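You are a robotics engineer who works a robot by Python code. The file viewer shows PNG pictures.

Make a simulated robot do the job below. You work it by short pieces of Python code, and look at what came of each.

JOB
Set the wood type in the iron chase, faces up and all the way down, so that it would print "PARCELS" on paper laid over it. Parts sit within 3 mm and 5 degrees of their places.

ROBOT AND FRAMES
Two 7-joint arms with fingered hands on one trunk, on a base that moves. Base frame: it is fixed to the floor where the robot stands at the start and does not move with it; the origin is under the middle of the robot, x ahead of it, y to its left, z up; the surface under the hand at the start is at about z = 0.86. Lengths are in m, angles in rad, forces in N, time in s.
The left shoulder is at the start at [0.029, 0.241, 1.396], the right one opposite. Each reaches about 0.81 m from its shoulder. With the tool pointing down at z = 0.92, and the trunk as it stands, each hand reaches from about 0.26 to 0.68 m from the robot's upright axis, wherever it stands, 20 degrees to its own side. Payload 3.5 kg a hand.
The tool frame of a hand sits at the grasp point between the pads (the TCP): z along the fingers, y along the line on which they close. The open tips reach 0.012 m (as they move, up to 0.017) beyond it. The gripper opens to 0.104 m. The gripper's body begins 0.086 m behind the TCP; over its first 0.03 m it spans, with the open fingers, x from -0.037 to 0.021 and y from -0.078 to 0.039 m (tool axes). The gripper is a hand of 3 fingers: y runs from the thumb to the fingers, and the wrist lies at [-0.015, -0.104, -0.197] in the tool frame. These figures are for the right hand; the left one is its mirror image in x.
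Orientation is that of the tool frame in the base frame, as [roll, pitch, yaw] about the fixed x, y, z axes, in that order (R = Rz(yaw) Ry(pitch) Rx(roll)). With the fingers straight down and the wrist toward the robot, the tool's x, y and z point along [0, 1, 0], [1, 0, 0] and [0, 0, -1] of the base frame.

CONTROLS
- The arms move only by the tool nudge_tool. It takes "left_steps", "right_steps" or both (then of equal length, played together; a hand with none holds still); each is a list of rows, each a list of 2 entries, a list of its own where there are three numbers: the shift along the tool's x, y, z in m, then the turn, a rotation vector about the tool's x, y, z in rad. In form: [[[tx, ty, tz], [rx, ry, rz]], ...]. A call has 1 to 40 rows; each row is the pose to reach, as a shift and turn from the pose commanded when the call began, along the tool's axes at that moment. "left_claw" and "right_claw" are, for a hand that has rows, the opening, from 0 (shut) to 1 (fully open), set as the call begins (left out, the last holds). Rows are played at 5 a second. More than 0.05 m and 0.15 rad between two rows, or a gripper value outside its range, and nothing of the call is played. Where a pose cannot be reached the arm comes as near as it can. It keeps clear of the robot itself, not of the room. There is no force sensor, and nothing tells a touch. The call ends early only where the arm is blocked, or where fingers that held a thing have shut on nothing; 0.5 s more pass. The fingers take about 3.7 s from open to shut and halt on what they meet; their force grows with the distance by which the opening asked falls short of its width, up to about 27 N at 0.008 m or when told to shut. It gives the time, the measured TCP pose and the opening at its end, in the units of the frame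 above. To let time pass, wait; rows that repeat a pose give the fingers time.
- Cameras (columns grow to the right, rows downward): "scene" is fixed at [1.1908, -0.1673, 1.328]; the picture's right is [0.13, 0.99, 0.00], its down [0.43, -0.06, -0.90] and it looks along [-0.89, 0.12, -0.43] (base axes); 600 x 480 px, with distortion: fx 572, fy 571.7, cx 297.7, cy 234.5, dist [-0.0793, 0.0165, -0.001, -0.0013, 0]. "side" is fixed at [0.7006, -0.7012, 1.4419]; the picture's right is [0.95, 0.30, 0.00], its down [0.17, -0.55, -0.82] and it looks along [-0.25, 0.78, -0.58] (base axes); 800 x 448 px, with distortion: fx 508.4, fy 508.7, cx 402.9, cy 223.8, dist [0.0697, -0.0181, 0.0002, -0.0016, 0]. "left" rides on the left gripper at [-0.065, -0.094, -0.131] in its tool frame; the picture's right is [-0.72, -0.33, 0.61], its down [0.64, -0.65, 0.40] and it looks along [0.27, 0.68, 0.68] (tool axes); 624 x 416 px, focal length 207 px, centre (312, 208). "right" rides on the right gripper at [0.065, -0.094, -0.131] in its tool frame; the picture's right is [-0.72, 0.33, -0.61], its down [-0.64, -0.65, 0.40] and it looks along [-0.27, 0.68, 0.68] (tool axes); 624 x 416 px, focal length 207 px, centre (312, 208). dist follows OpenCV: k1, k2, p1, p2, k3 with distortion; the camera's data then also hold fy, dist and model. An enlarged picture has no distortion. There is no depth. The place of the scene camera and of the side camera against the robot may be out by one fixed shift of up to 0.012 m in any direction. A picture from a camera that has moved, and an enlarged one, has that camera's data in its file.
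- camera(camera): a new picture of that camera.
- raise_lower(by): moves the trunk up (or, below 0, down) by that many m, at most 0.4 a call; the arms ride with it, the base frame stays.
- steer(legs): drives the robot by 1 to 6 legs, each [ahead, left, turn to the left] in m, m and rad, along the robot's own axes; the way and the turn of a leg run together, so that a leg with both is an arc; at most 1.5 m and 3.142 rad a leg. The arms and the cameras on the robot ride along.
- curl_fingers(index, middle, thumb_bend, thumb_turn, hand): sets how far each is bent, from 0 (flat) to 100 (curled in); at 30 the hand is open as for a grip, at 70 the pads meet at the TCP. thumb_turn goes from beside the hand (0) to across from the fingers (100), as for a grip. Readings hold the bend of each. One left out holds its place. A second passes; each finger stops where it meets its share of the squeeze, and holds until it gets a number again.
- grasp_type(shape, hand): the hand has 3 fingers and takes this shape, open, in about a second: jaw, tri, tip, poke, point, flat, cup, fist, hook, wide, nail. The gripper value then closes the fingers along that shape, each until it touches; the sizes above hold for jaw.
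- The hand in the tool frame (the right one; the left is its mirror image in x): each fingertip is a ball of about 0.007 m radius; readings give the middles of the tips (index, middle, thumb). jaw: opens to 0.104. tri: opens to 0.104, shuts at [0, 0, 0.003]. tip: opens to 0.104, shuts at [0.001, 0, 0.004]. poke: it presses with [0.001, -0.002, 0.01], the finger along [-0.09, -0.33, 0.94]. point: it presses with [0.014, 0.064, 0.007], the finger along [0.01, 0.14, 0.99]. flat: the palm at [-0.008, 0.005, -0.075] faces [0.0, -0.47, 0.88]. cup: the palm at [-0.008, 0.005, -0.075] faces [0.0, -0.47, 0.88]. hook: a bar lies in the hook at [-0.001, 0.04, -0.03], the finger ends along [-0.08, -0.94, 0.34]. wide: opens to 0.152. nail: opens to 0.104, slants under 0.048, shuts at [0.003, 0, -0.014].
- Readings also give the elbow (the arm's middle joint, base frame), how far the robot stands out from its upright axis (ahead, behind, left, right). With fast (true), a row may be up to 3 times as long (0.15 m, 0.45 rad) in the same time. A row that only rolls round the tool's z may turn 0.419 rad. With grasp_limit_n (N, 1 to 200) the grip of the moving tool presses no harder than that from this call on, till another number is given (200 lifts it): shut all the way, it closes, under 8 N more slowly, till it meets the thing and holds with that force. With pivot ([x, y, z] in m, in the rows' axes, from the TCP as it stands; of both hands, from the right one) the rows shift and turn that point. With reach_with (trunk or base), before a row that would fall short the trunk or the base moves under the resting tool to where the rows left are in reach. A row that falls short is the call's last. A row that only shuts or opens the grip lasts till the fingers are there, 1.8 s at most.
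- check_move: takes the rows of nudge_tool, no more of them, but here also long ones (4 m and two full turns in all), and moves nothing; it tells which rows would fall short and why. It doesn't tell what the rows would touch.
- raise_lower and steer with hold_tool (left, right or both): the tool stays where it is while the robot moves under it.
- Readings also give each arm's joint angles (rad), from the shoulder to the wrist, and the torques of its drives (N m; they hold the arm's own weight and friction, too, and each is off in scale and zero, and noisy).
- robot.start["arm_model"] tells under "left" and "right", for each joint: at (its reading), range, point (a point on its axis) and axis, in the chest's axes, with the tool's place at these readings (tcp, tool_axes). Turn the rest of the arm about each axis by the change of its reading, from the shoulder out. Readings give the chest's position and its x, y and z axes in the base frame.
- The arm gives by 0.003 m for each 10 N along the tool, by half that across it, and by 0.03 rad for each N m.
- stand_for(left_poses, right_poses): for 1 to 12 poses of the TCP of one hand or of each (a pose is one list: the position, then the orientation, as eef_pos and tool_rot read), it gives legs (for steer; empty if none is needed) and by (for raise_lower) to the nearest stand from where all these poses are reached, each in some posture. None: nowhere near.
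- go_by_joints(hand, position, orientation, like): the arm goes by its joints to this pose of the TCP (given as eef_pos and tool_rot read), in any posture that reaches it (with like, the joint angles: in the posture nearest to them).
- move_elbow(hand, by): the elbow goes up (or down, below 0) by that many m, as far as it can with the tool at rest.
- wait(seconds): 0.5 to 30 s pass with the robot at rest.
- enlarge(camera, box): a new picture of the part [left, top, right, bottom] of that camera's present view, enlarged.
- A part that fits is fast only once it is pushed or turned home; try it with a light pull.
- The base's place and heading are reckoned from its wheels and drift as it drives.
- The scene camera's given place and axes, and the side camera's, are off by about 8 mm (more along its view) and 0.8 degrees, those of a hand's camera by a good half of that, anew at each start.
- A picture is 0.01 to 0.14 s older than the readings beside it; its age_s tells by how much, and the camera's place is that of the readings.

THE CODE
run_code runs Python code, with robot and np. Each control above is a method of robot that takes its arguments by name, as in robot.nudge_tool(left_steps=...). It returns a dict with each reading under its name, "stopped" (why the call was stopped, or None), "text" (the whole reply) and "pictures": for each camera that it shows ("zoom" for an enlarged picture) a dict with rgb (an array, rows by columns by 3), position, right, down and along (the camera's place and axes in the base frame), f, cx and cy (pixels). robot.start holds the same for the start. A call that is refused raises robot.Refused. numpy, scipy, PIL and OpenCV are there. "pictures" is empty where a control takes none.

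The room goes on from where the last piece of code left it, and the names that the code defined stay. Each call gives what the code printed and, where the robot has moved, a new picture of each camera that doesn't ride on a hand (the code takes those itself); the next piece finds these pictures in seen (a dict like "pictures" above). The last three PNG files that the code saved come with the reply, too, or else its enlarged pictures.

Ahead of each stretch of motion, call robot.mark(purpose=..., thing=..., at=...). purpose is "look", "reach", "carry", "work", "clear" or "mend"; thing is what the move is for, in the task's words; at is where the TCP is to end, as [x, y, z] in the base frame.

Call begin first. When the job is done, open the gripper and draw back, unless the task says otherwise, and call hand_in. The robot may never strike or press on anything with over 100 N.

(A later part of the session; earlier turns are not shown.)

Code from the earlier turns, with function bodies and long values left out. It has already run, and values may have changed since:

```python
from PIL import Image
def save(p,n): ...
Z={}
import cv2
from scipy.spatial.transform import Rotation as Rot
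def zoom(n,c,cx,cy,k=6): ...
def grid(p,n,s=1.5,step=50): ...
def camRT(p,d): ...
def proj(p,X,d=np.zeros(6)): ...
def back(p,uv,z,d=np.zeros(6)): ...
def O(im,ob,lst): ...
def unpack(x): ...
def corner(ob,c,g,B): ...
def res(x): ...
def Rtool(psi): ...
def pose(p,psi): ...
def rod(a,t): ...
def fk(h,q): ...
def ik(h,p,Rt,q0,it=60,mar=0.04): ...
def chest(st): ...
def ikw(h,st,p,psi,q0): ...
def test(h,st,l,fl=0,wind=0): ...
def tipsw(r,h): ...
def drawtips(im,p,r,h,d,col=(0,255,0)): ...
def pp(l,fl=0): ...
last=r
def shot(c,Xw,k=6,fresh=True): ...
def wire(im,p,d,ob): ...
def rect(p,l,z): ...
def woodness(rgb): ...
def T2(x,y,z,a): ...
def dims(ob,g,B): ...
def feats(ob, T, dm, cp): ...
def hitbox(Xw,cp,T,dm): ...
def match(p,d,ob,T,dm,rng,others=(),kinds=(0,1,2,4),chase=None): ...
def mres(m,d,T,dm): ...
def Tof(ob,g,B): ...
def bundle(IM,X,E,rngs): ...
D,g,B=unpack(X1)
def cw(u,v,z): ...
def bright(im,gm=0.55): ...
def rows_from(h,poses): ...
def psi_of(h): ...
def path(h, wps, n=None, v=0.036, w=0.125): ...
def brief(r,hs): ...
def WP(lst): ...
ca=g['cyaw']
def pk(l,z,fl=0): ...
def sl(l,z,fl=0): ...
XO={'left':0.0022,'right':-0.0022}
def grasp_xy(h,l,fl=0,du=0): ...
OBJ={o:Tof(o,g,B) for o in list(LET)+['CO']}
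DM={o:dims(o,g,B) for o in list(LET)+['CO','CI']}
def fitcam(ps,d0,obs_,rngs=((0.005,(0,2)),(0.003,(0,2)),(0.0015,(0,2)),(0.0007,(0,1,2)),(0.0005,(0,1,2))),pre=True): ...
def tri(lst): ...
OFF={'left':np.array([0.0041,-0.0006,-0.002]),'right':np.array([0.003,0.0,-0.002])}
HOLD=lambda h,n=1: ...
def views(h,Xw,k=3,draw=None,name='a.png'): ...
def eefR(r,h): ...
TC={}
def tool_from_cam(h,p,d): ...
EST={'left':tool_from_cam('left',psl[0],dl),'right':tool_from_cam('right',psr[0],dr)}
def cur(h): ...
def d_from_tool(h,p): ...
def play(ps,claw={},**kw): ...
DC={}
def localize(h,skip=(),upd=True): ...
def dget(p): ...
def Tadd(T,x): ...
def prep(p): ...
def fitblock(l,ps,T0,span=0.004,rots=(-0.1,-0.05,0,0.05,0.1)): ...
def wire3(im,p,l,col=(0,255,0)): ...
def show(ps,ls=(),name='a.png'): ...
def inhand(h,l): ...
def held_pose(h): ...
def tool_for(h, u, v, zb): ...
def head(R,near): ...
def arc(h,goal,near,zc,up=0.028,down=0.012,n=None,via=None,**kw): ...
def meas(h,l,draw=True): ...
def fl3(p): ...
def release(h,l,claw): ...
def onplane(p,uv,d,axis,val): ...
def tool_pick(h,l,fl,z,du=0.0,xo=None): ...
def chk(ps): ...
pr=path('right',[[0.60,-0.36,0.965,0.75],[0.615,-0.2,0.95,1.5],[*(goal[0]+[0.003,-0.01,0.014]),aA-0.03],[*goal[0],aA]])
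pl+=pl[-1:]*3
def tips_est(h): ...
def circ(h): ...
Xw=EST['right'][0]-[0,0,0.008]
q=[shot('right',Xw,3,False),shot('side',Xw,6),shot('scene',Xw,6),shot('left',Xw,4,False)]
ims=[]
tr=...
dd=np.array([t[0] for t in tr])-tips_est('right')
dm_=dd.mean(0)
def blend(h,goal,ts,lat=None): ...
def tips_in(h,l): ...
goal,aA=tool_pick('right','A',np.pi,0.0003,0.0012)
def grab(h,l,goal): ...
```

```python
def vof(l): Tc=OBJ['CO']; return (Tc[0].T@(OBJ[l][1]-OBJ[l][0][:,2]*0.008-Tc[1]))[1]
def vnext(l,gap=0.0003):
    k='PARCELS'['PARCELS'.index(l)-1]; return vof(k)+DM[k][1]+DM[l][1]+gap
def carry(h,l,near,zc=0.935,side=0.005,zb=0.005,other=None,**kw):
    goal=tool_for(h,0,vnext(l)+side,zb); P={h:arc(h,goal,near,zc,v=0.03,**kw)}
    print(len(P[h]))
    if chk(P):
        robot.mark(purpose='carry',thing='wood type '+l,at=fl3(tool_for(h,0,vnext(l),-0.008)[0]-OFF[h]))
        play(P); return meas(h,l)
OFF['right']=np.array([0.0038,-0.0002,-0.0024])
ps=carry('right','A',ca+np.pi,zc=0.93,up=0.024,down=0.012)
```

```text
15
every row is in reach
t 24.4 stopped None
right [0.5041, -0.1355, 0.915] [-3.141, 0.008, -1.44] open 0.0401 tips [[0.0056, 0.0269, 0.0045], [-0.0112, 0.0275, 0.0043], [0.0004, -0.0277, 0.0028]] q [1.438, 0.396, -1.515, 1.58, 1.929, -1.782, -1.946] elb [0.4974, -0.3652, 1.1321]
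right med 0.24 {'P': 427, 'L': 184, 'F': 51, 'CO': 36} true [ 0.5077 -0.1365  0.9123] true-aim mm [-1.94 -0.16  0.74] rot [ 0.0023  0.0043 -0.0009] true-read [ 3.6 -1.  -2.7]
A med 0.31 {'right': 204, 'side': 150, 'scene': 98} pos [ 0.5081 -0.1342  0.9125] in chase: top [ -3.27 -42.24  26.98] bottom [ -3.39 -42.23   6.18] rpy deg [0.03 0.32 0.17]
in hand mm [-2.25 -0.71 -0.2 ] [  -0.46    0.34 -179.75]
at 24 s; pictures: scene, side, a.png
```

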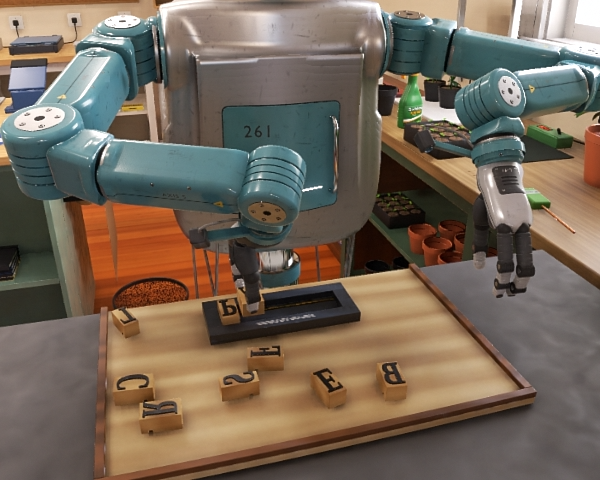

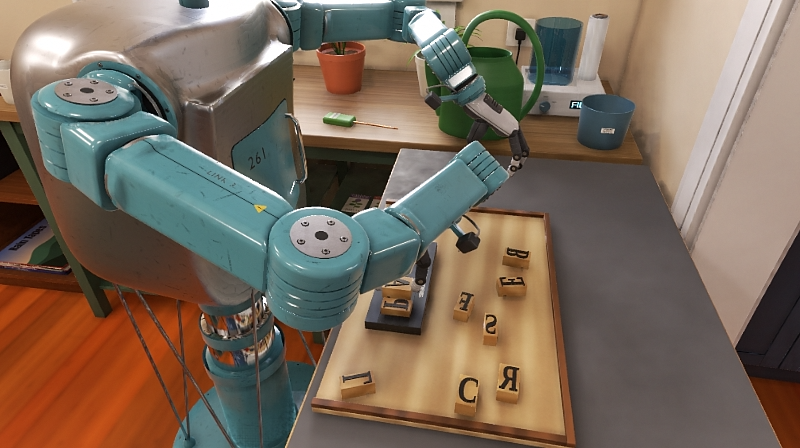

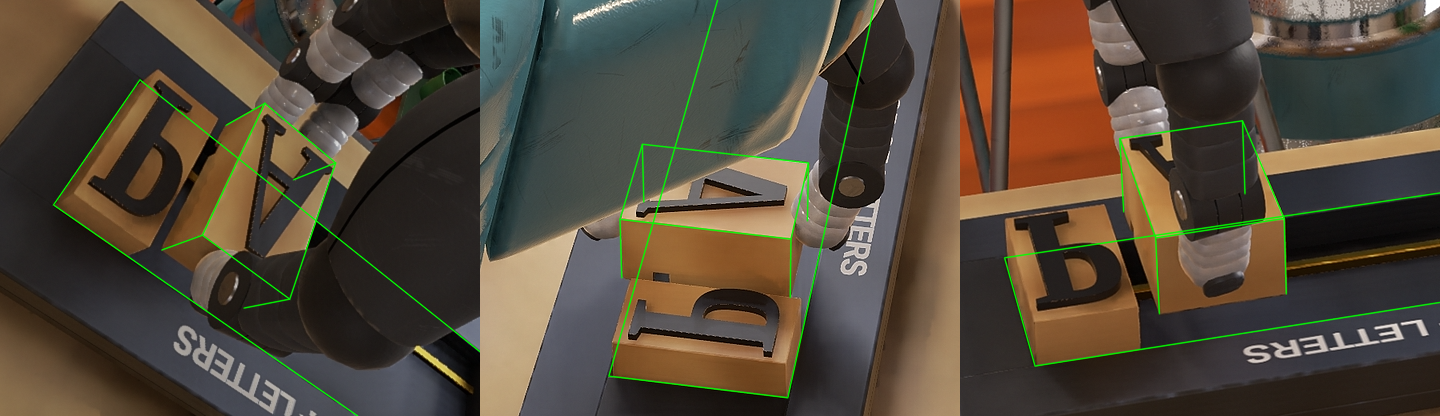

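```python
def mouth(h,l,side=0.0015,zb=0.001):
    play({h:blend(h,tool_for(h,0,vnext(l)+side,zb),[0.4,1],[0.8,1])}); return meas(h,l)
def sink(h,l,zb=-0.0078,gap=0.0003):
    v0=vof(l); v1=vnext(l,gap)
    play({h:[tool_for(h,0,v0+(v1-v0)*s_,z) for s_,z in((0.1,-0.0025),(0.6,-0.0058),(1,zb))]}); return meas(h,l,False)
ps=mouth('right','A')
```

```text
t 25.3 stopped None
right [0.509, -0.14, 0.9097] [-3.132, 0.006, -1.438] open 0.0401 tips [[0.0056, 0.0269, 0.0045], [-0.0112, 0.0275, 0.0043], [0.0004, -0.0277, 0.0028]] q [1.433, 0.401, -1.518, 1.569, 1.911, -1.78, -1.965] elb [0.496, -0.3681, 1.13]
right med 0.24 {'P': 407, 'L': 181, 'F': 73, 'CO': 28} true [ 0.5125 -0.14    0.907 ] true-aim mm [ 1.13 -0.48 -0.09] rot [-0.0016 -0.0025  0.0029] true-read [ 3.5 -0.  -2.7]
A med 0.23 {'right': 204, 'side': 173, 'scene': 92} pos [ 0.513  -0.1379  0.9075] in chase: top [  1.13 -46.55  21.93] bottom [  1.22 -46.56   1.12] rpy deg [-0.02 -0.23  0.  ]
in hand mm [-2.05 -0.79 -0.42] [  -0.37    0.24 -179.91]
at 25 s; pictures: scene, side, a.png
```

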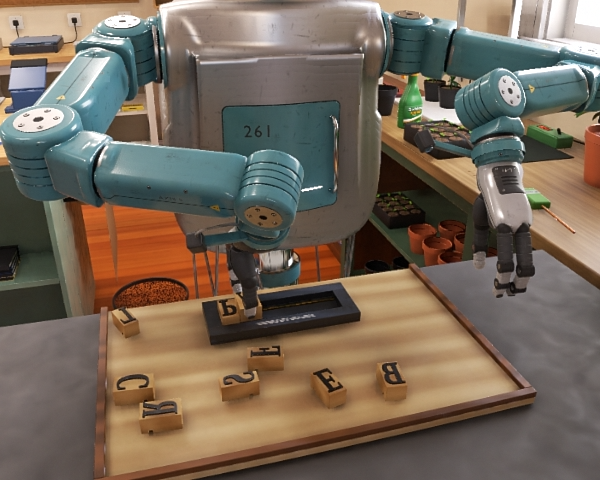

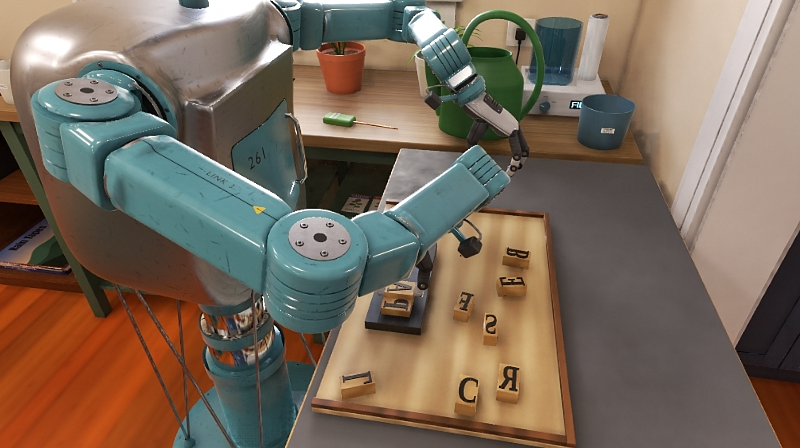

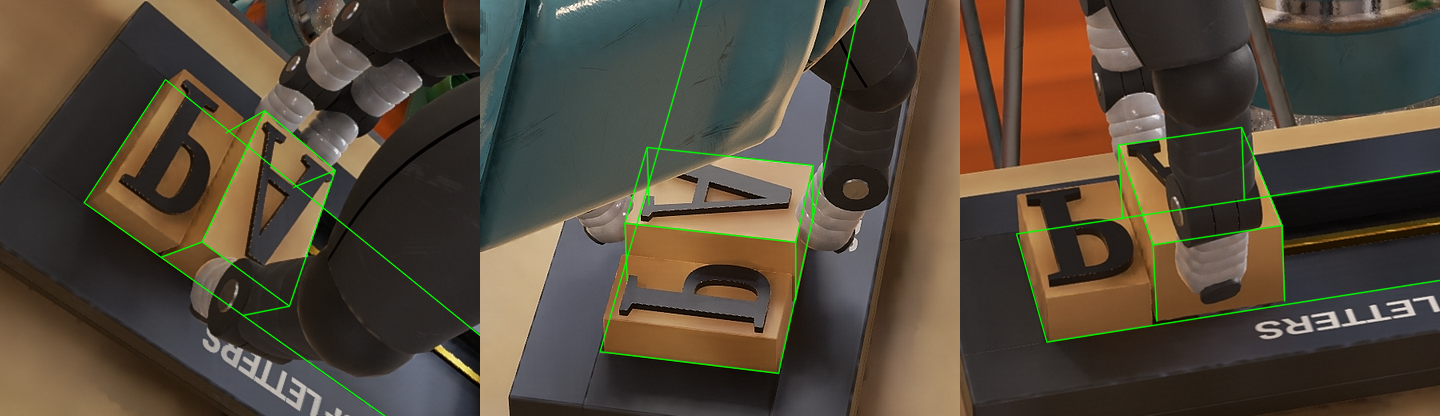

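```python
def start_in(h,l,side=0.0008,zb=-0.0025):
    v1=vnext(l)+side
    play({h:[tool_for(h,0,v1,0.0008),tool_for(h,0,v1,-0.0003),tool_for(h,0,v1,zb)]}); return meas(h,l)
ps=start_in('right','A')
```

```text
t 26.1 stopped None
right [0.5077, -0.1389, 0.9046] [-3.141, 0.006, -1.437] open 0.0401 tips [[0.0056, 0.0269, 0.0045], [-0.0112, 0.0275, 0.0043], [0.0004, -0.0277, 0.0028]] q [1.422, 0.396, -1.52, 1.56, 1.909, -1.777, -1.97] elb [0.5004, -0.367, 1.1272]
right med 0.22 {'P': 416, 'L': 183, 'F': 52, 'CO': 32} true [ 0.5107 -0.1388  0.9031] true-aim mm [-0.63  1.28 -0.34] rot [0.0013 0.0038 0.0004] true-read [ 3.   0.1 -1.5]
A med 0.27 {'right': 199, 'side': 161, 'scene': 92} pos [ 0.5112 -0.1366  0.9035] in chase: top [ -0.43 -45.02  17.9 ] bottom [ -0.49 -44.98  -2.9 ] rpy deg [ 0.11  0.15 -0.06]
in hand mm [-2.11 -0.81 -0.36] [  -0.37    0.19 -179.99]
at 26 s; pictures: scene, side, a.png
```

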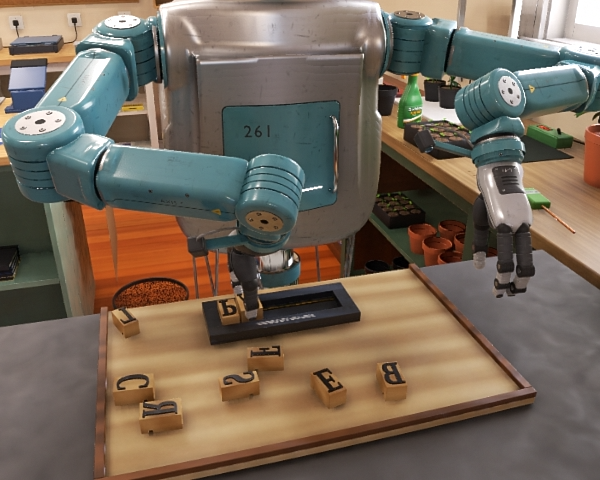

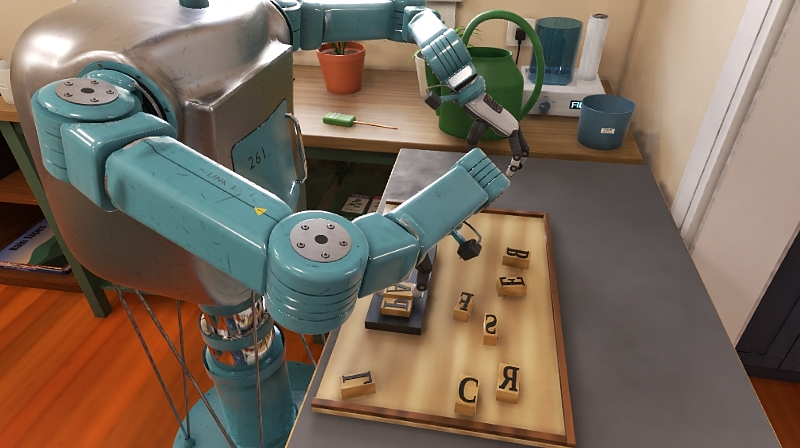

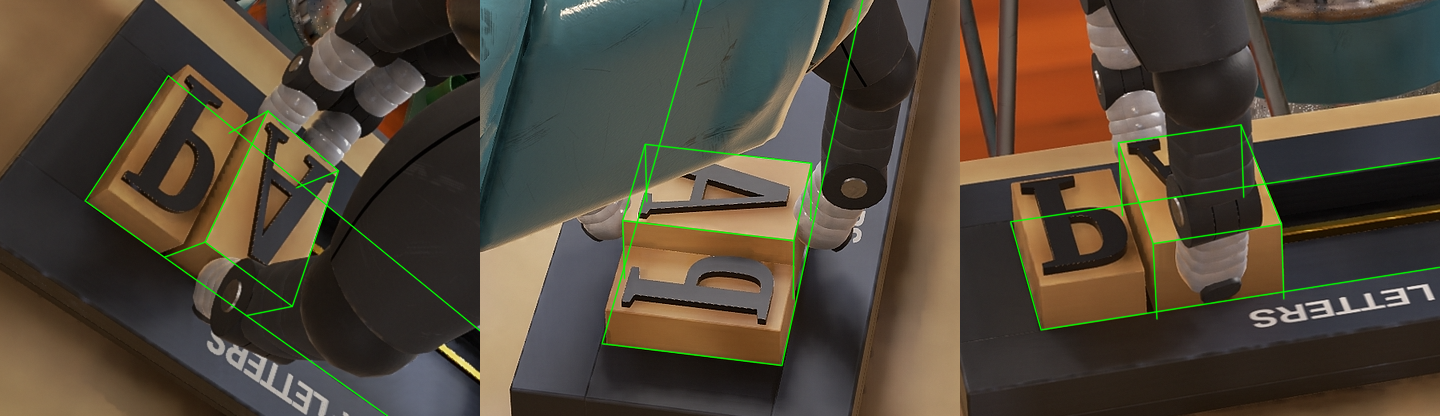

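```python
FIL={h:EST[h] for h in EST}; VAR={h:0.36 for h in EST}; SEEN={h:True for h in EST}
FIL['right']=(EST['right'][0]-0.5*np.array([-0.00063+0.00056,0.00128-0.00024,-0.00034]),EST['right'][1]); VAR['right']=0.2
def cur(h): return FIL[h]
_play2=play
def play(ps,claw={},**kw):
    mv={h:np.linalg.norm(p[-1][0]-FIL[h][0])+0.1*(p[-1][1]*FIL[h][1].inv()).magnitude() for h,p in ps.items()}; E0=dict(EST)
    r=_play2(ps,claw,**kw)
    for h in ps:
        FIL[h]=EST[h]
        if mv[h]>1e-6 or r['stopped']: VAR[h]+=0.04+(mv[h]*20)**2+(9 if r['stopped'] else 0); SEEN[h]=False
        else: EST[h]=E0[h]
    return r
_loc=localize
def localize(h,skip=(),upd=True):
    ps=_loc(h,skip,upd)
    if not SEEN[h]:
        k=VAR[h]/(VAR[h]+0.36); VAR[h]*=1-k; SEEN[h]=True
        FIL[h]=(FIL[h][0]+k*(EST[h][0]-FIL[h][0]),Rot.from_rotvec(min(k,0.7)*(EST[h][1]*FIL[h][1].inv()).as_rotvec())*FIL[h][1])
    return ps
def finish(h,l,zb=-0.0075,gap=0.0002):
    play({h:blend(h,tool_for(h,0,vnext(l,gap),zb),[0.6,1],[0.7,1])}); return meas(h,l,False)
ps=finish('right','A')
```

```text
t 27.0 stopped None
right [0.5088, -0.1406, 0.901] [-3.137, -0.004, -1.437] open 0.0399 tips [[0.0056, 0.0269, 0.0045], [-0.0112, 0.0275, 0.0043], [0.0004, -0.0277, 0.0028]] q [1.417, 0.398, -1.527, 1.562, 1.895, -1.773, -1.969] elb [0.5004, -0.369, 1.1245]
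right med 0.24 {'P': 404, 'L': 181, 'F': 43, 'CO': 30} true [ 0.5109 -0.141   0.8979] true-aim mm [-0.54 -0.03 -0.55] rot [-0.0078 -0.0035 -0.0014] true-read [ 2.1 -0.4 -3.1]
A med 0.24 {'right': 174, 'side': 149, 'scene': 57} pos [ 0.5113 -0.1387  0.8978] in chase: top [ -0.66 -47.18  12.28] bottom [ -0.7  -47.15  -8.52] rpy deg [ 0.08  0.11 -0.04]
in hand mm [-2.22 -0.69  0.1 ] [   0.18    0.44 -179.95]
at 27 s; pictures: scene, side, a.png
```

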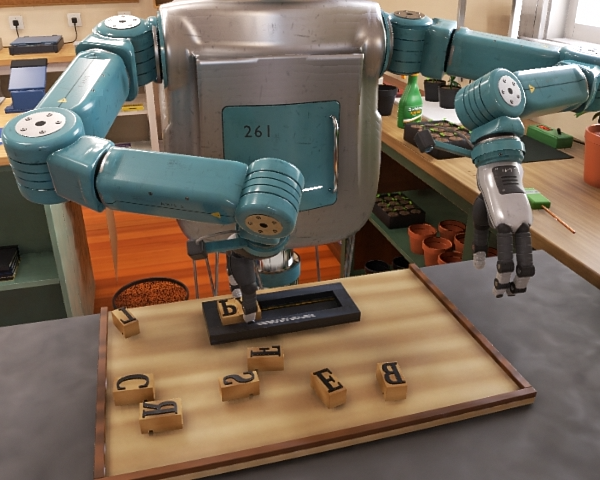

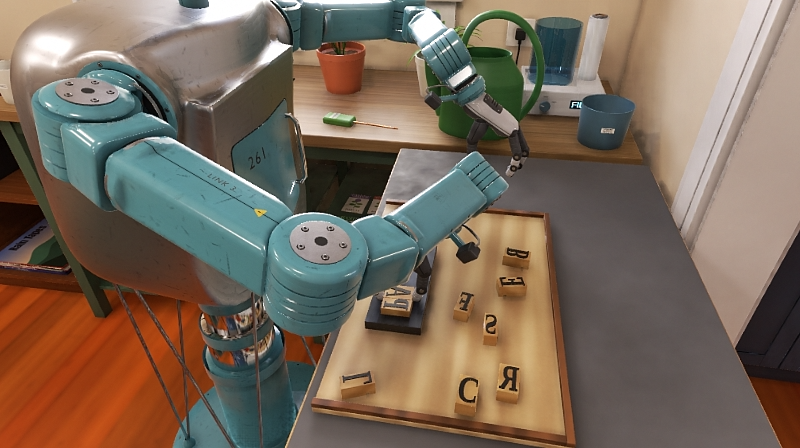

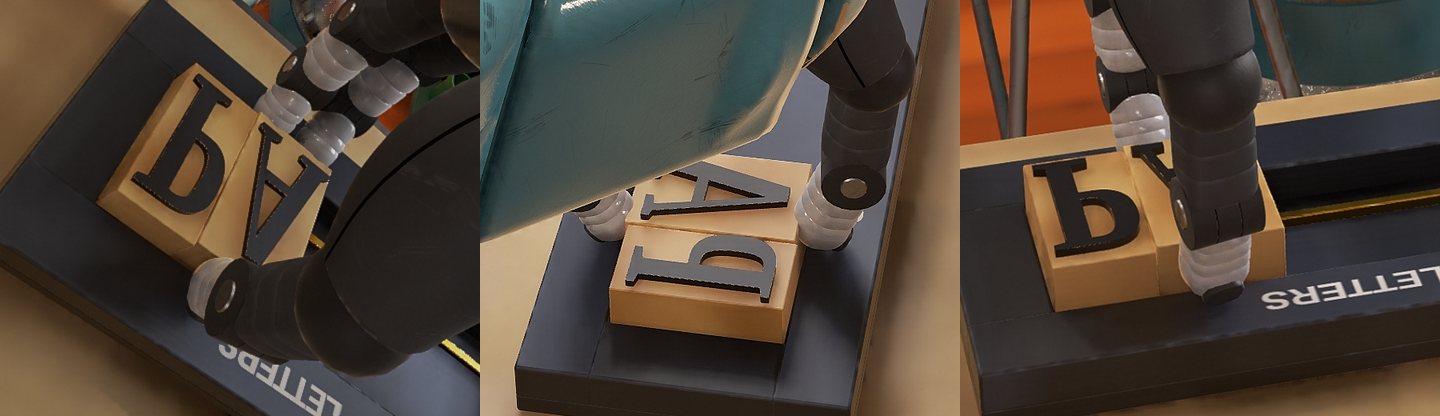

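```python
def depth(l): Tc=OBJ['CO']; return (Tc[0].T@(OBJ[l][1]-OBJ[l][0][:,2]*g['hb']-Tc[1]))[2]
ps=release('right','A',0.55); show(ps,name='b.png')
def reach(h,l,fl,zc=0.935,via=None,other=None,**kw):
    goal,a_=tool_pick(h,l,fl,0.024,0.0008); P={h:arc(h,goal,kw.pop('near',a_),zc,up=0.02,down=0.004,via=via,**kw)}
    print(len(P[h]))
    if chk(P):
        robot.mark(purpose='reach',thing='wood type '+l,at=fl3(tool_pick(h,l,fl,0.0)[0][0]-OFF[h]))
        play(P); localize(h); tips_in(h,l); return views(h,OBJ[l][1]+[0,0,0.008],draw=circ(h))
if depth('A')<-0.009: ps=reach('right','R',0)
```

```text
t 28.2 stopped None
right [0.5088, -0.1407, 0.901] [-3.138, 0.001, -1.439] open 0.0578 tips [[0.0059, 0.0357, 0.0041], [-0.0114, 0.0368, 0.0045], [-0.0001, -0.0371, 0.0027]] q [1.415, 0.4, -1.525, 1.56, 1.897, -1.773, -1.974] elb [0.4979, -0.367, 1.1251]
right med 0.24 {'P': 399, 'L': 182, 'F': 43, 'CO': 30} true [ 0.511 -0.141  0.898] true-aim mm [0.03 0.07 0.08] rot [ 0.0039  0.0045 -0.0006] true-read [ 2.2 -0.3 -3. ]
A med 0.25 {'right': 189, 'side': 148, 'scene': 64} pos [ 0.5114 -0.1387  0.897 ] in chase: top [ -0.6  -47.11  11.44] bottom [ -0.72 -47.01  -9.36] rpy deg [0.28 0.34 0.01]
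18
every row is in reach
t 32.3 stopped None
right [0.6941, -0.2452, 0.9191] [-3.139, -0.002, -3.074] open 0.0579 tips [[0.0059, 0.0357, 0.0041], [-0.0116, 0.0363, 0.0044], [-0.0001, -0.0371, 0.0027]] q [1.424, 0.745, -1.386, 1.194, 1.988, -1.236, -1.232] elb [0.464, -0.4649, 1.1427]
right med 0.25 {'P': 179, 'A': 133, 'R': 393, 'C': 376, 'E': 200, 'L': 66, 'S': 319, 'B': 29, 'F': 253, 'CO': 32} true [ 0.6973 -0.2471  0.916 ] true-aim mm [ 0.5  -0.71  0.95] rot [-0.0041 -0.0002  0.0006] true-read [ 3.2 -1.9 -3.1]
tips in R mm [[35.7, 7.7, 20.7], [36.3, -9.8, 20.4], [-37.1, 1.6, 22.4]]
at 32 s; pictures: scene, side, b.png, a.png
```

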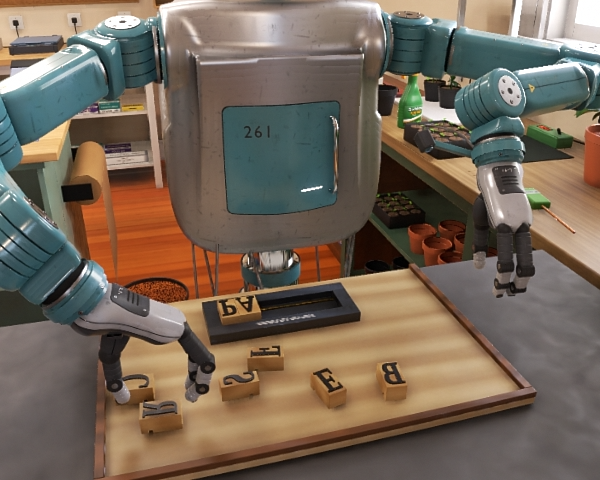

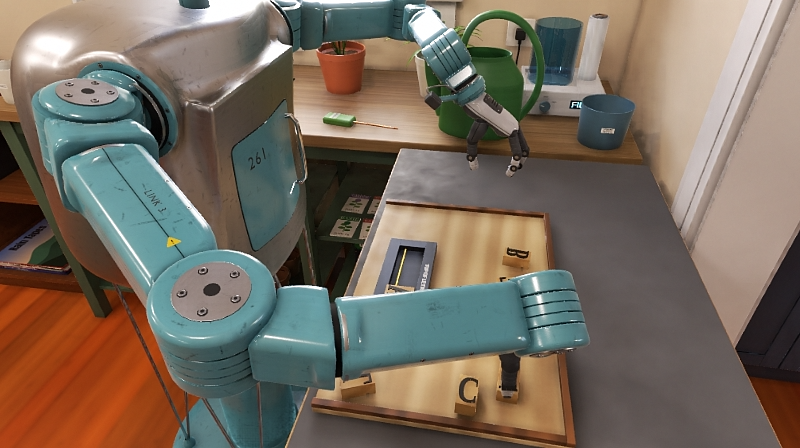

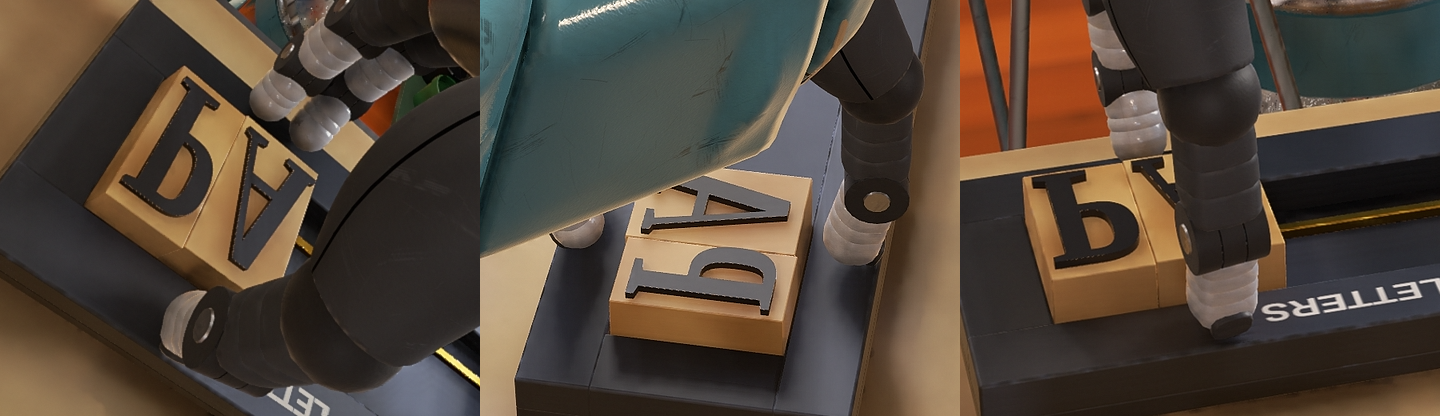

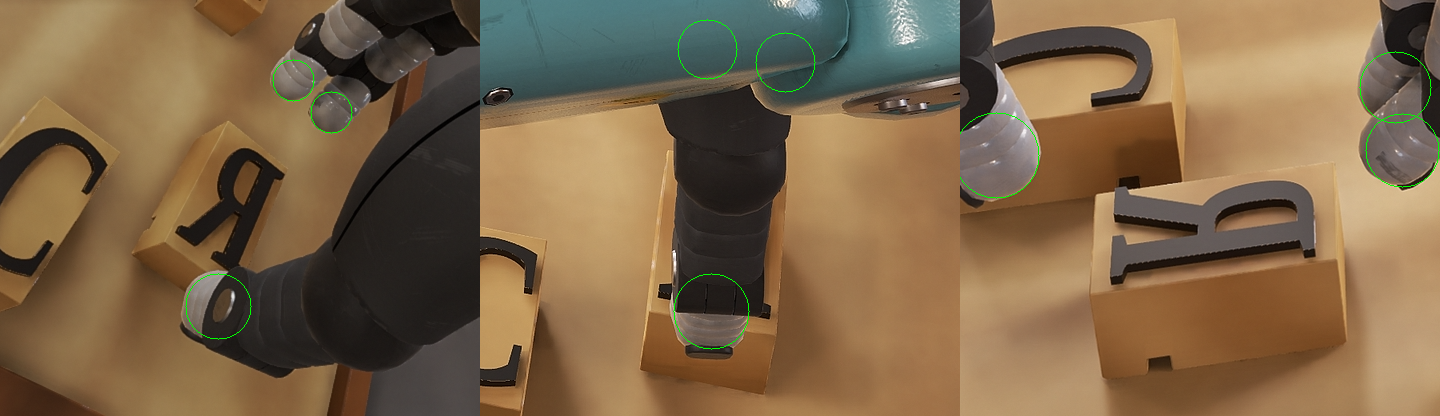

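```python
XO['right']=-0.0025
def pick(h,l,fl,z=0.0,du=0.001):
    goal,a_=tool_pick(h,l,fl,z,du)
    play({h:blend(h,goal,[0.35,0.8,1],[0.9,1,1])}); localize(h); tips_in(h,l)
    e=EST[h][0]-goal[0]; el=goal[1].inv().apply(e); print('err',el*1000)
    tgt=FIL[h] if (abs(el[0])<0.001 and abs(el[2])<0.0009) else goal
    return grab(h,l,tgt)
ps=pick('right','R',0)
```

```text
t 33.3 stopped None
right [0.6924, -0.2455, 0.8934] [-3.139, 0.0, -3.072] open 0.0579 tips [[0.0059, 0.0357, 0.0041], [-0.0116, 0.0363, 0.0044], [-0.0001, -0.0371, 0.0027]] q [1.377, 0.726, -1.382, 1.157, 1.977, -1.208, -1.272] elb [0.463, -0.4587, 1.1301]
right med 0.25 {'P': 150, 'A': 113, 'R': 297, 'C': 413, 'E': 113, 'L': 31, 'S': 214, 'F': 181, 'CO': 24} true [ 0.6975 -0.2465  0.8914] true-aim mm [ 1.03 -0.35  0.33] rot [-0.0045 -0.0004  0.0017] true-read [ 5.1 -1.  -2. ]
tips in R mm [[36.3, 7.5, -3.9], [36.9, -10.0, -4.2], [-36.5, 1.3, -2.2]]
err [-1.0001 -0.4168 -0.3291]
t 34.2 stopped None
right [0.6923, -0.2456, 0.8932] [3.137, 0.002, -3.075] open 0.0406 tips [[0.0063, 0.0264, 0.0036], [-0.0112, 0.0264, 0.004], [-0.0005, -0.0315, 0.0035]] q [1.372, 0.728, -1.377, 1.157, 1.983, -1.206, -1.281] elb [0.4633, -0.4629, 1.1304]
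right med 0.25 {'P': 145, 'A': 109, 'C': 411, 'E': 119, 'L': 32, 'S': 211, 'F': 173, 'CO': 23} true [ 0.6973 -0.2468  0.8912] true-aim mm [ 0.84 -0.57  0.09] rot [ 0.004  -0.0018  0.0014] true-read [ 5.  -1.2 -2. ]
R med 0.24 {'right': 200, 'side': 62, 'scene': 210} pos [ 0.6992 -0.2487  0.8911] in chase: top [ 170.96 -181.12    5.51] bottom [ 170.95 -181.13  -15.3 ] rpy deg [ 0.03  0.05 86.05]
in hand mm [-1.77 -2.05  0.11] [ 0.14  0.27 -0.13]
tips in R mm [[28.4, 8.1, -3.4], [28.5, -9.4, -3.7], [-29.4, 1.2, -3.5]]
at 34 s; pictures: scene, side, a.png
```

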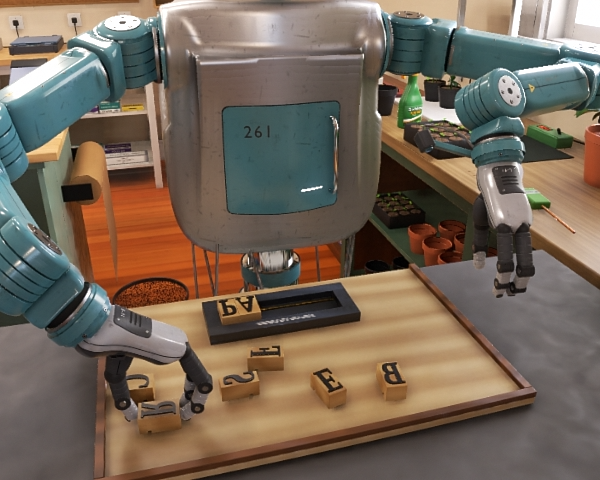

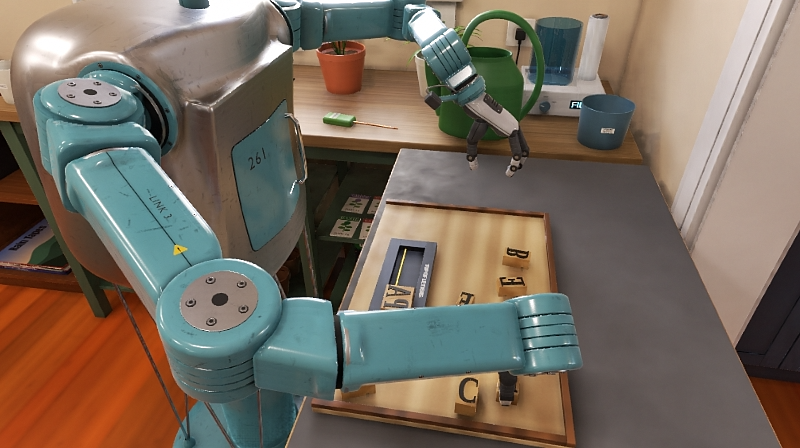

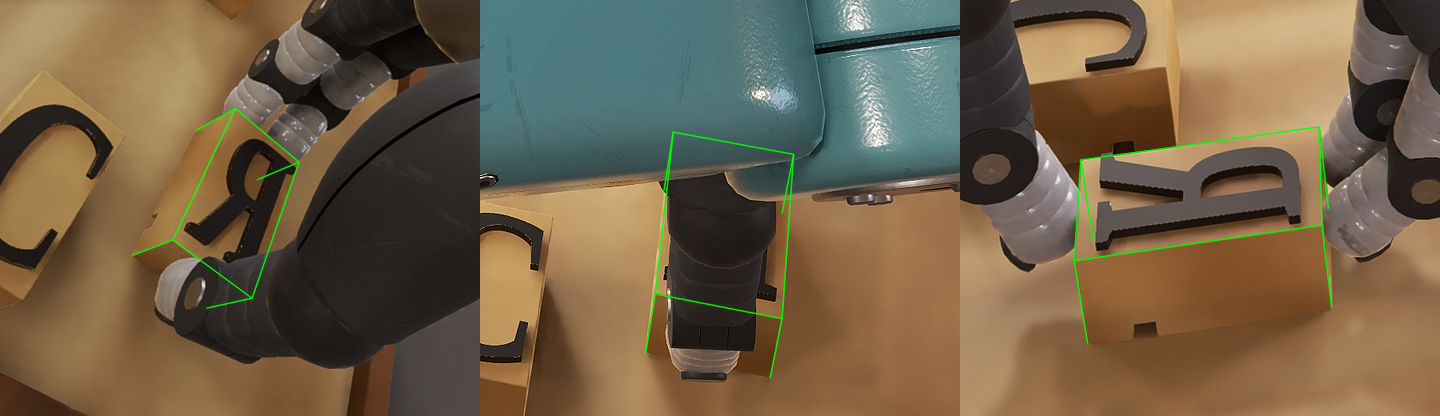

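```python
ps=carry('right','R',ca,zc=0.935,up=0.026,down=0.012)
```

```text
17
every row is in reach
t 38.1 stopped None
right [0.5055, -0.1015, 0.9141] [3.139, 0.001, 1.702] open 0.0404 tips [[0.0063, 0.0264, 0.0036], [-0.0106, 0.0266, 0.0039], [0.0001, -0.0292, 0.0028]] q [1.29, 0.506, -1.585, 2.363, 0.52, -1.794, 1.693] elb [0.4773, -0.3996, 1.0928]
right med 0.26 {'A': 33, 'E': 154, 'S': 29, 'B': 184, 'F': 28, 'CO': 105} true [ 0.5091 -0.1028  0.9112] true-aim mm [-0.15  0.22 -0.3 ] rot [ 0.0014 -0.0001 -0.0032] true-read [ 3.6 -1.3 -2.9]
R med 0.26 {'right': 206, 'side': 233, 'scene': 72} pos [ 0.5074 -0.1047  0.9122] in chase: top [ -0.   -12.97  26.61] bottom [ -0.24 -13.04   5.81] rpy deg [-0.21  0.66 -0.49]
in hand mm [-1.71 -1.91 -1.  ] [-0.15  0.95 -0.44]
at 38 s; pictures: scene, side, a.png
```

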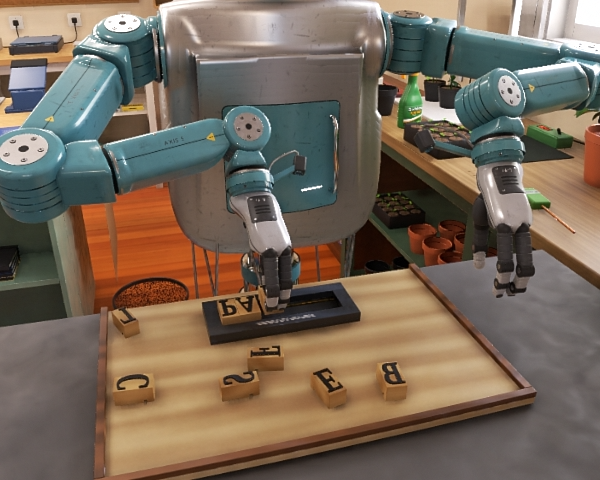

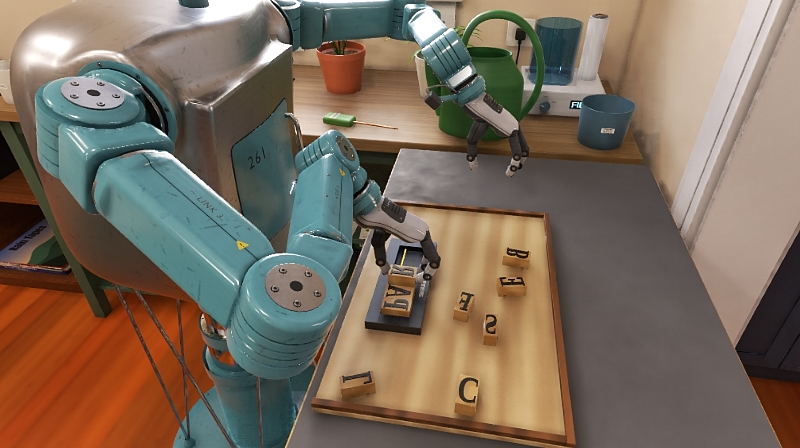

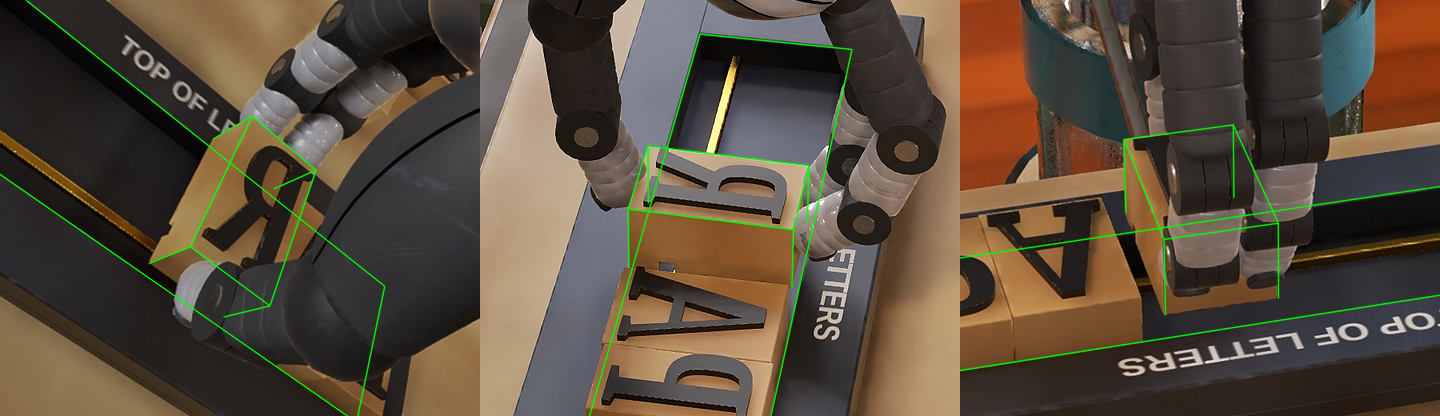

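```python
def enter(h,l,side=0.0018,zb=-0.002):
    v1=vnext(l)+side; z0_=depth(l)
    rows=[tool_for(h,0,v1+0.0005,max(0.001,z0_-0.0025)),tool_for(h,0,v1,0.0005),tool_for(h,0,v1,zb)]
    play({h:rows}); return meas(h,l)
def tilt(l): return np.degrees(np.arccos(OBJ[l][0][2,2]))
ps=enter('right','R')
if depth('R')<-0.001 and tilt('R')<1.2: ps=finish('right','R',zb=-0.0072)
```

```text
t 39.0 stopped None
right [0.5047, -0.104, 0.9066] [3.128, -0.005, 1.714] open 0.0409 tips [[0.0059, 0.0252, 0.0043], [-0.0115, 0.0259, 0.0027], [0.0002, -0.0302, 0.0032]] q [1.272, 0.527, -1.606, 2.367, 0.475, -1.765, 1.688] elb [0.4743, -0.405, 1.0882]
right med 0.24 {'A': 22, 'E': 149, 'S': 10, 'B': 187, 'F': 24, 'CO': 101} true [ 0.5095 -0.1059  0.9035] true-aim mm [-0.01  0.39  0.11] rot [0.0031 0.003  0.0016] true-read [ 4.8 -1.9 -3.1]
R med 0.27 {'right': 209, 'side': 231, 'scene': 69} pos [ 0.5075 -0.1081  0.9047] in chase: top [ -0.4  -16.3   19.18] bottom [ -0.38 -15.96  -1.61] rpy deg [ 0.93 -0.06  1.34]
in hand mm [-1.89 -2.36 -1.29] [0.6  0.75 0.81]
t 39.7 stopped None
right [0.5064, -0.1067, 0.9019] [3.129, 0.007, 1.692] open 0.0409 tips [[0.0059, 0.0252, 0.0043], [-0.0115, 0.0259, 0.0027], [0.0002, -0.0302, 0.0032]] q [1.264, 0.517, -1.614, 2.353, 0.468, -1.782, 1.7] elb [0.4729, -0.4063, 1.0857]
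right med 0.24 {'A': 23, 'E': 96, 'S': 11, 'B': 179, 'F': 27, 'CO': 96} true [ 0.5102 -0.1077  0.8984] true-aim mm [-0.05  0.22  0.5 ] rot [0.0028 0.0025 0.0008] true-read [ 3.8 -1.  -3.5]
R med 0.25 {'right': 196, 'side': 226, 'scene': 72} pos [ 0.5081 -0.11    0.8994] in chase: top [ -0.02 -18.25  13.88] bottom [ -0.03 -18.27  -6.92] rpy deg [-0.05  0.02 -0.12]
in hand mm [-1.98 -2.36 -1.07] [0.37 0.65 0.64]
at 40 s; pictures: scene, side, a.png
```

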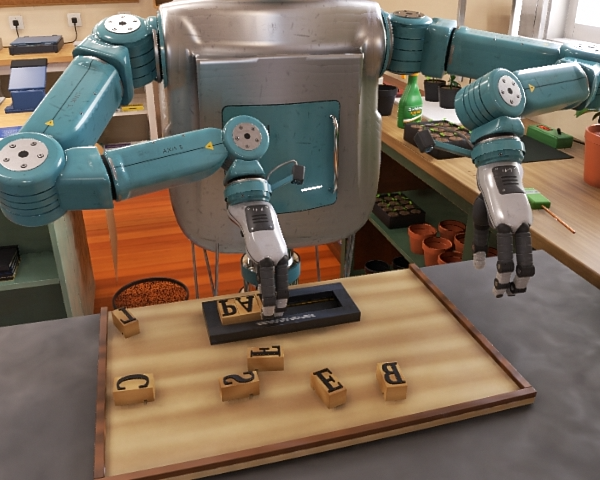

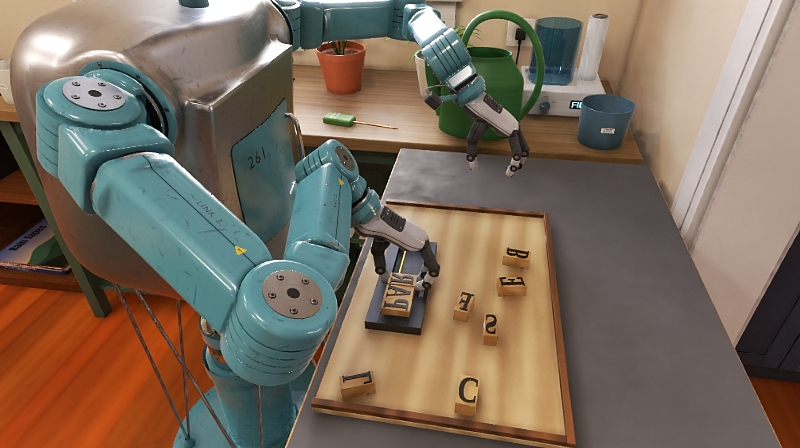

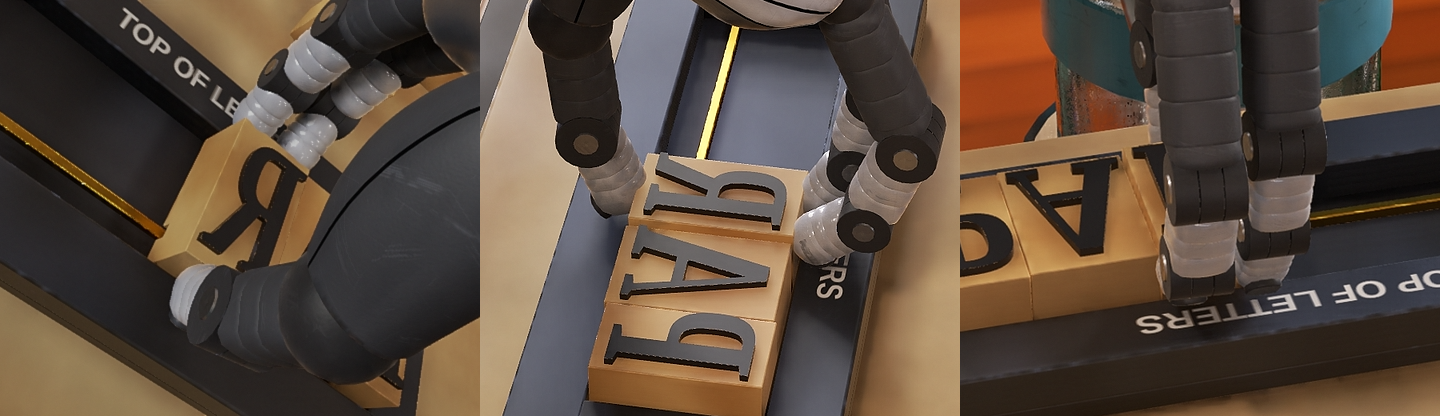

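```python
for uv in [(400,349),(600,377)]:
    x=back(Z['z6'],uv,g['z0']+0.008,D['side']); print('rim in C frame',((x-OBJ['C'][1])@OBJ['C'][0]*1000).round(1))
for uv in [(0,296),(100,309)]:
    x=back(Z['z6'],uv,g['z0']+0.008,D['side']); print('rim in L frame',((x-OBJ['L'][1])@OBJ['L'][0]*1000).round(1))
ps=release('right','R',0.53); show(ps,name='b.png')
if depth('R')<-0.009: ps=reach('right','C',0)
```

```text
rim in C frame [ 35.6 -42.5 -12.8]
rim in C frame [ 30.5  23.6 -12.8]
rim in L frame [ 44.6  10.8 -12.8]
rim in L frame [ 11.7  23.3 -12.8]
t 40.9 stopped None
right [0.5065, -0.107, 0.9019] [3.129, 0.007, 1.692] open 0.0531 tips [[0.006, 0.0334, 0.004], [-0.0109, 0.0339, 0.0047], [0.0003, -0.0349, 0.0031]] q [1.264, 0.518, -1.613, 2.353, 0.468, -1.782, 1.698] elb [0.4729, -0.4063, 1.0857]
right med 0.26 {'A': 24, 'E': 98, 'S': 20, 'B': 187, 'F': 29, 'CO': 91} true [ 0.5104 -0.108   0.8983] true-aim mm [ 0.17 -0.23 -0.13] rot [-0.0007 -0.0006 -0.0003] true-read [ 3.9 -1.  -3.6]
R med 0.24 {'right': 223, 'side': 207, 'scene': 48} pos [ 0.5084 -0.1097  0.8971] in chase: top [  0.28 -17.99  11.55] bottom [  0.27 -17.99  -9.25] rpy deg [-0.01  0.03  0.37]
18
every row is in reach
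t 44.9 stopped None
right [0.6482, -0.2808, 0.9179] [-3.141, 0.002, 0.058] open 0.0534 tips [[0.006, 0.0345, 0.0039], [-0.0109, 0.0339, 0.0047], [0.0003, -0.0349, 0.0031]] q [1.756, 0.531, -1.948, 1.614, 1.328, -1.803, 2.695] elb [0.4974, -0.4069, 1.2069]
right med 0.24 {'C': 349, 'S': 34} true [ 0.6515 -0.2824  0.9151] true-aim mm [-1.78 -0.32  0.06] rot [ 0.0007  0.0094 -0.0059] true-read [ 3.3 -1.6 -2.8]
tips in C mm [[35.5, 6.5, 20.1], [34.8, -10.4, 19.4], [-33.9, 1.2, 21.0]]
at 45 s; pictures: scene, side, b.png, a.png
```

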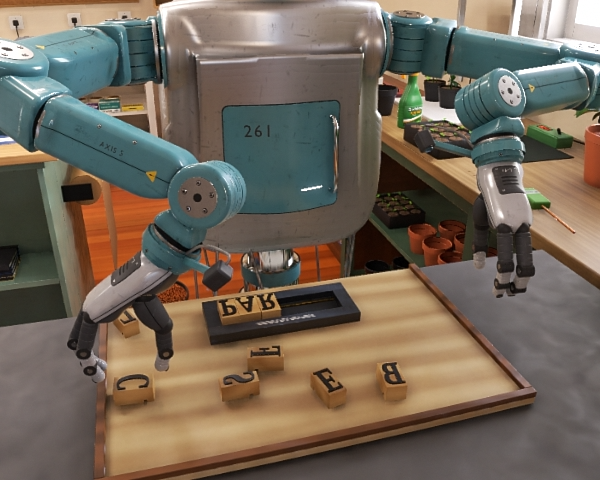

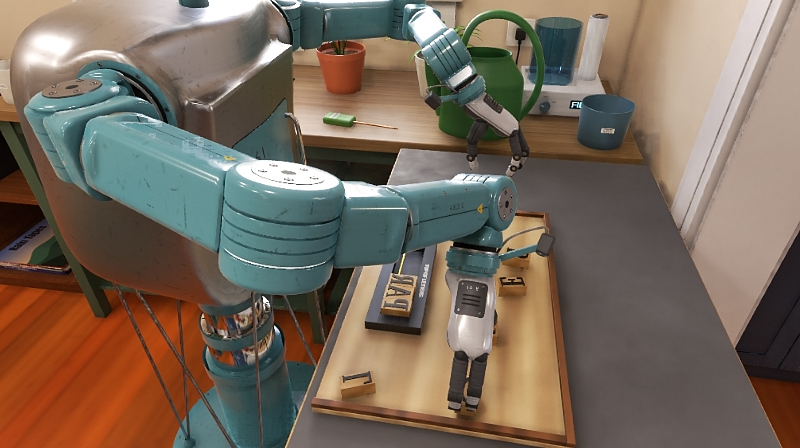

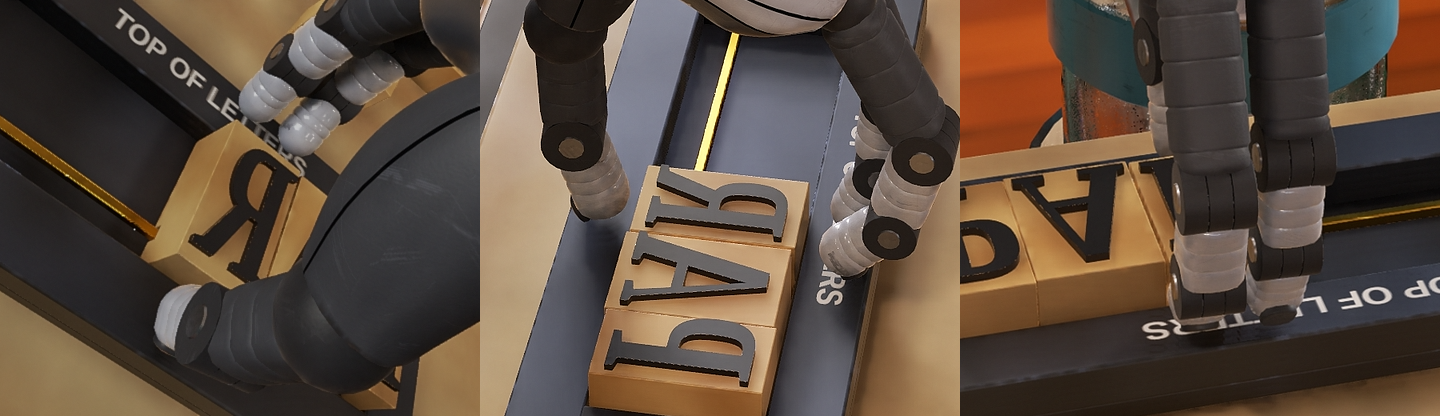

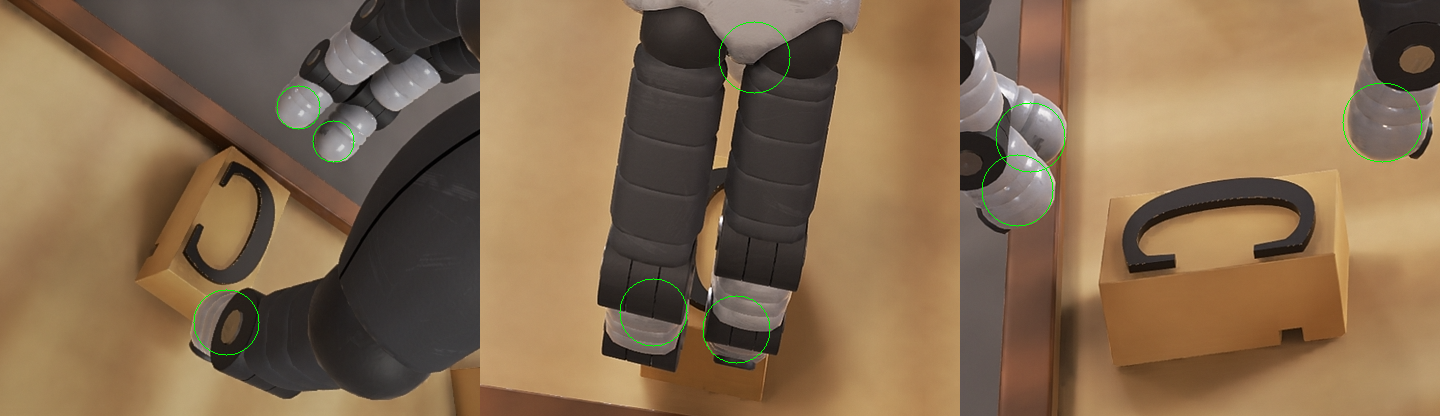

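```python
ps=pick('right','C',0,z=0.0006,du=0.0008)
```

```text
t 45.8 stopped None
right [0.6513, -0.2809, 0.8936] [3.14, -0.009, 0.066] open 0.0534 tips [[0.006, 0.0345, 0.0039], [-0.0109, 0.0339, 0.0047], [0.0003, -0.0349, 0.0031]] q [1.705, 0.515, -1.962, 1.583, 1.283, -1.763, 2.698] elb [0.4988, -0.4054, 1.1951]
right med 0.24 {'C': 266, 'S': 20} true [ 0.654  -0.2826  0.8906] true-aim mm [ 0.66 -0.53 -1.11] rot [ 0.0003 -0.001   0.0016] true-read [ 2.7 -1.7 -3. ]
tips in C mm [[35.9, 9.2, -4.4], [35.3, -7.7, -5.2], [-33.5, 3.4, -3.6]]
err [0.627  0.5689 1.1076]
t 46.7 stopped None
right [0.6507, -0.2804, 0.8941] [3.14, -0.009, 0.066] open 0.0422 tips [[0.0062, 0.0288, 0.0038], [-0.0113, 0.0285, 0.0038], [0.0009, -0.0296, 0.0033]] q [1.707, 0.517, -1.96, 1.585, 1.283, -1.765, 2.698] elb [0.4996, -0.4063, 1.1953]
Traceback (most recent call last):
  File "code37", line 16, in localize
    ps=_loc(h,skip,upd)
  File "code23", line 30, in localize
    d,e,n=fitcam(ps,d_from_tool(h,ps[0]),ob); pt,Rt=tool_from_cam(h,ps[0],d); p0,R0=EST[h]
          ~~~~~~^^^^^^^^^^^^^^^^^^^^^^^^^^^^
  File "code19", line 28, in fitcam
    s=least_squares(f,d,loss='cauchy',f_scale=0.8,x_scale=0.01); d=s.x
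  File "code19", line 27, in <lambda>
    f=lambda x: np.r_[np.concatenate([mres(m,x,OBJ[m['ob']],DM[m['ob']])/max(1,0.00025/m['mpp']) for m in M]),(x-d0)/pri]
                      ~~~~~~~~~~~~~~^^^^^^^^^^^^^^^^^^^^^^^^^^^^^^^^^^^^^^^^^^^^^^^^^^^^^^^^^^^^^^^^^^^^^^^^^
ValueError: need at least one array to concatenate
at 47 s; pictures: scene, side, 342_zoom.png, 343_zoom.png, 344_zoom.png
```

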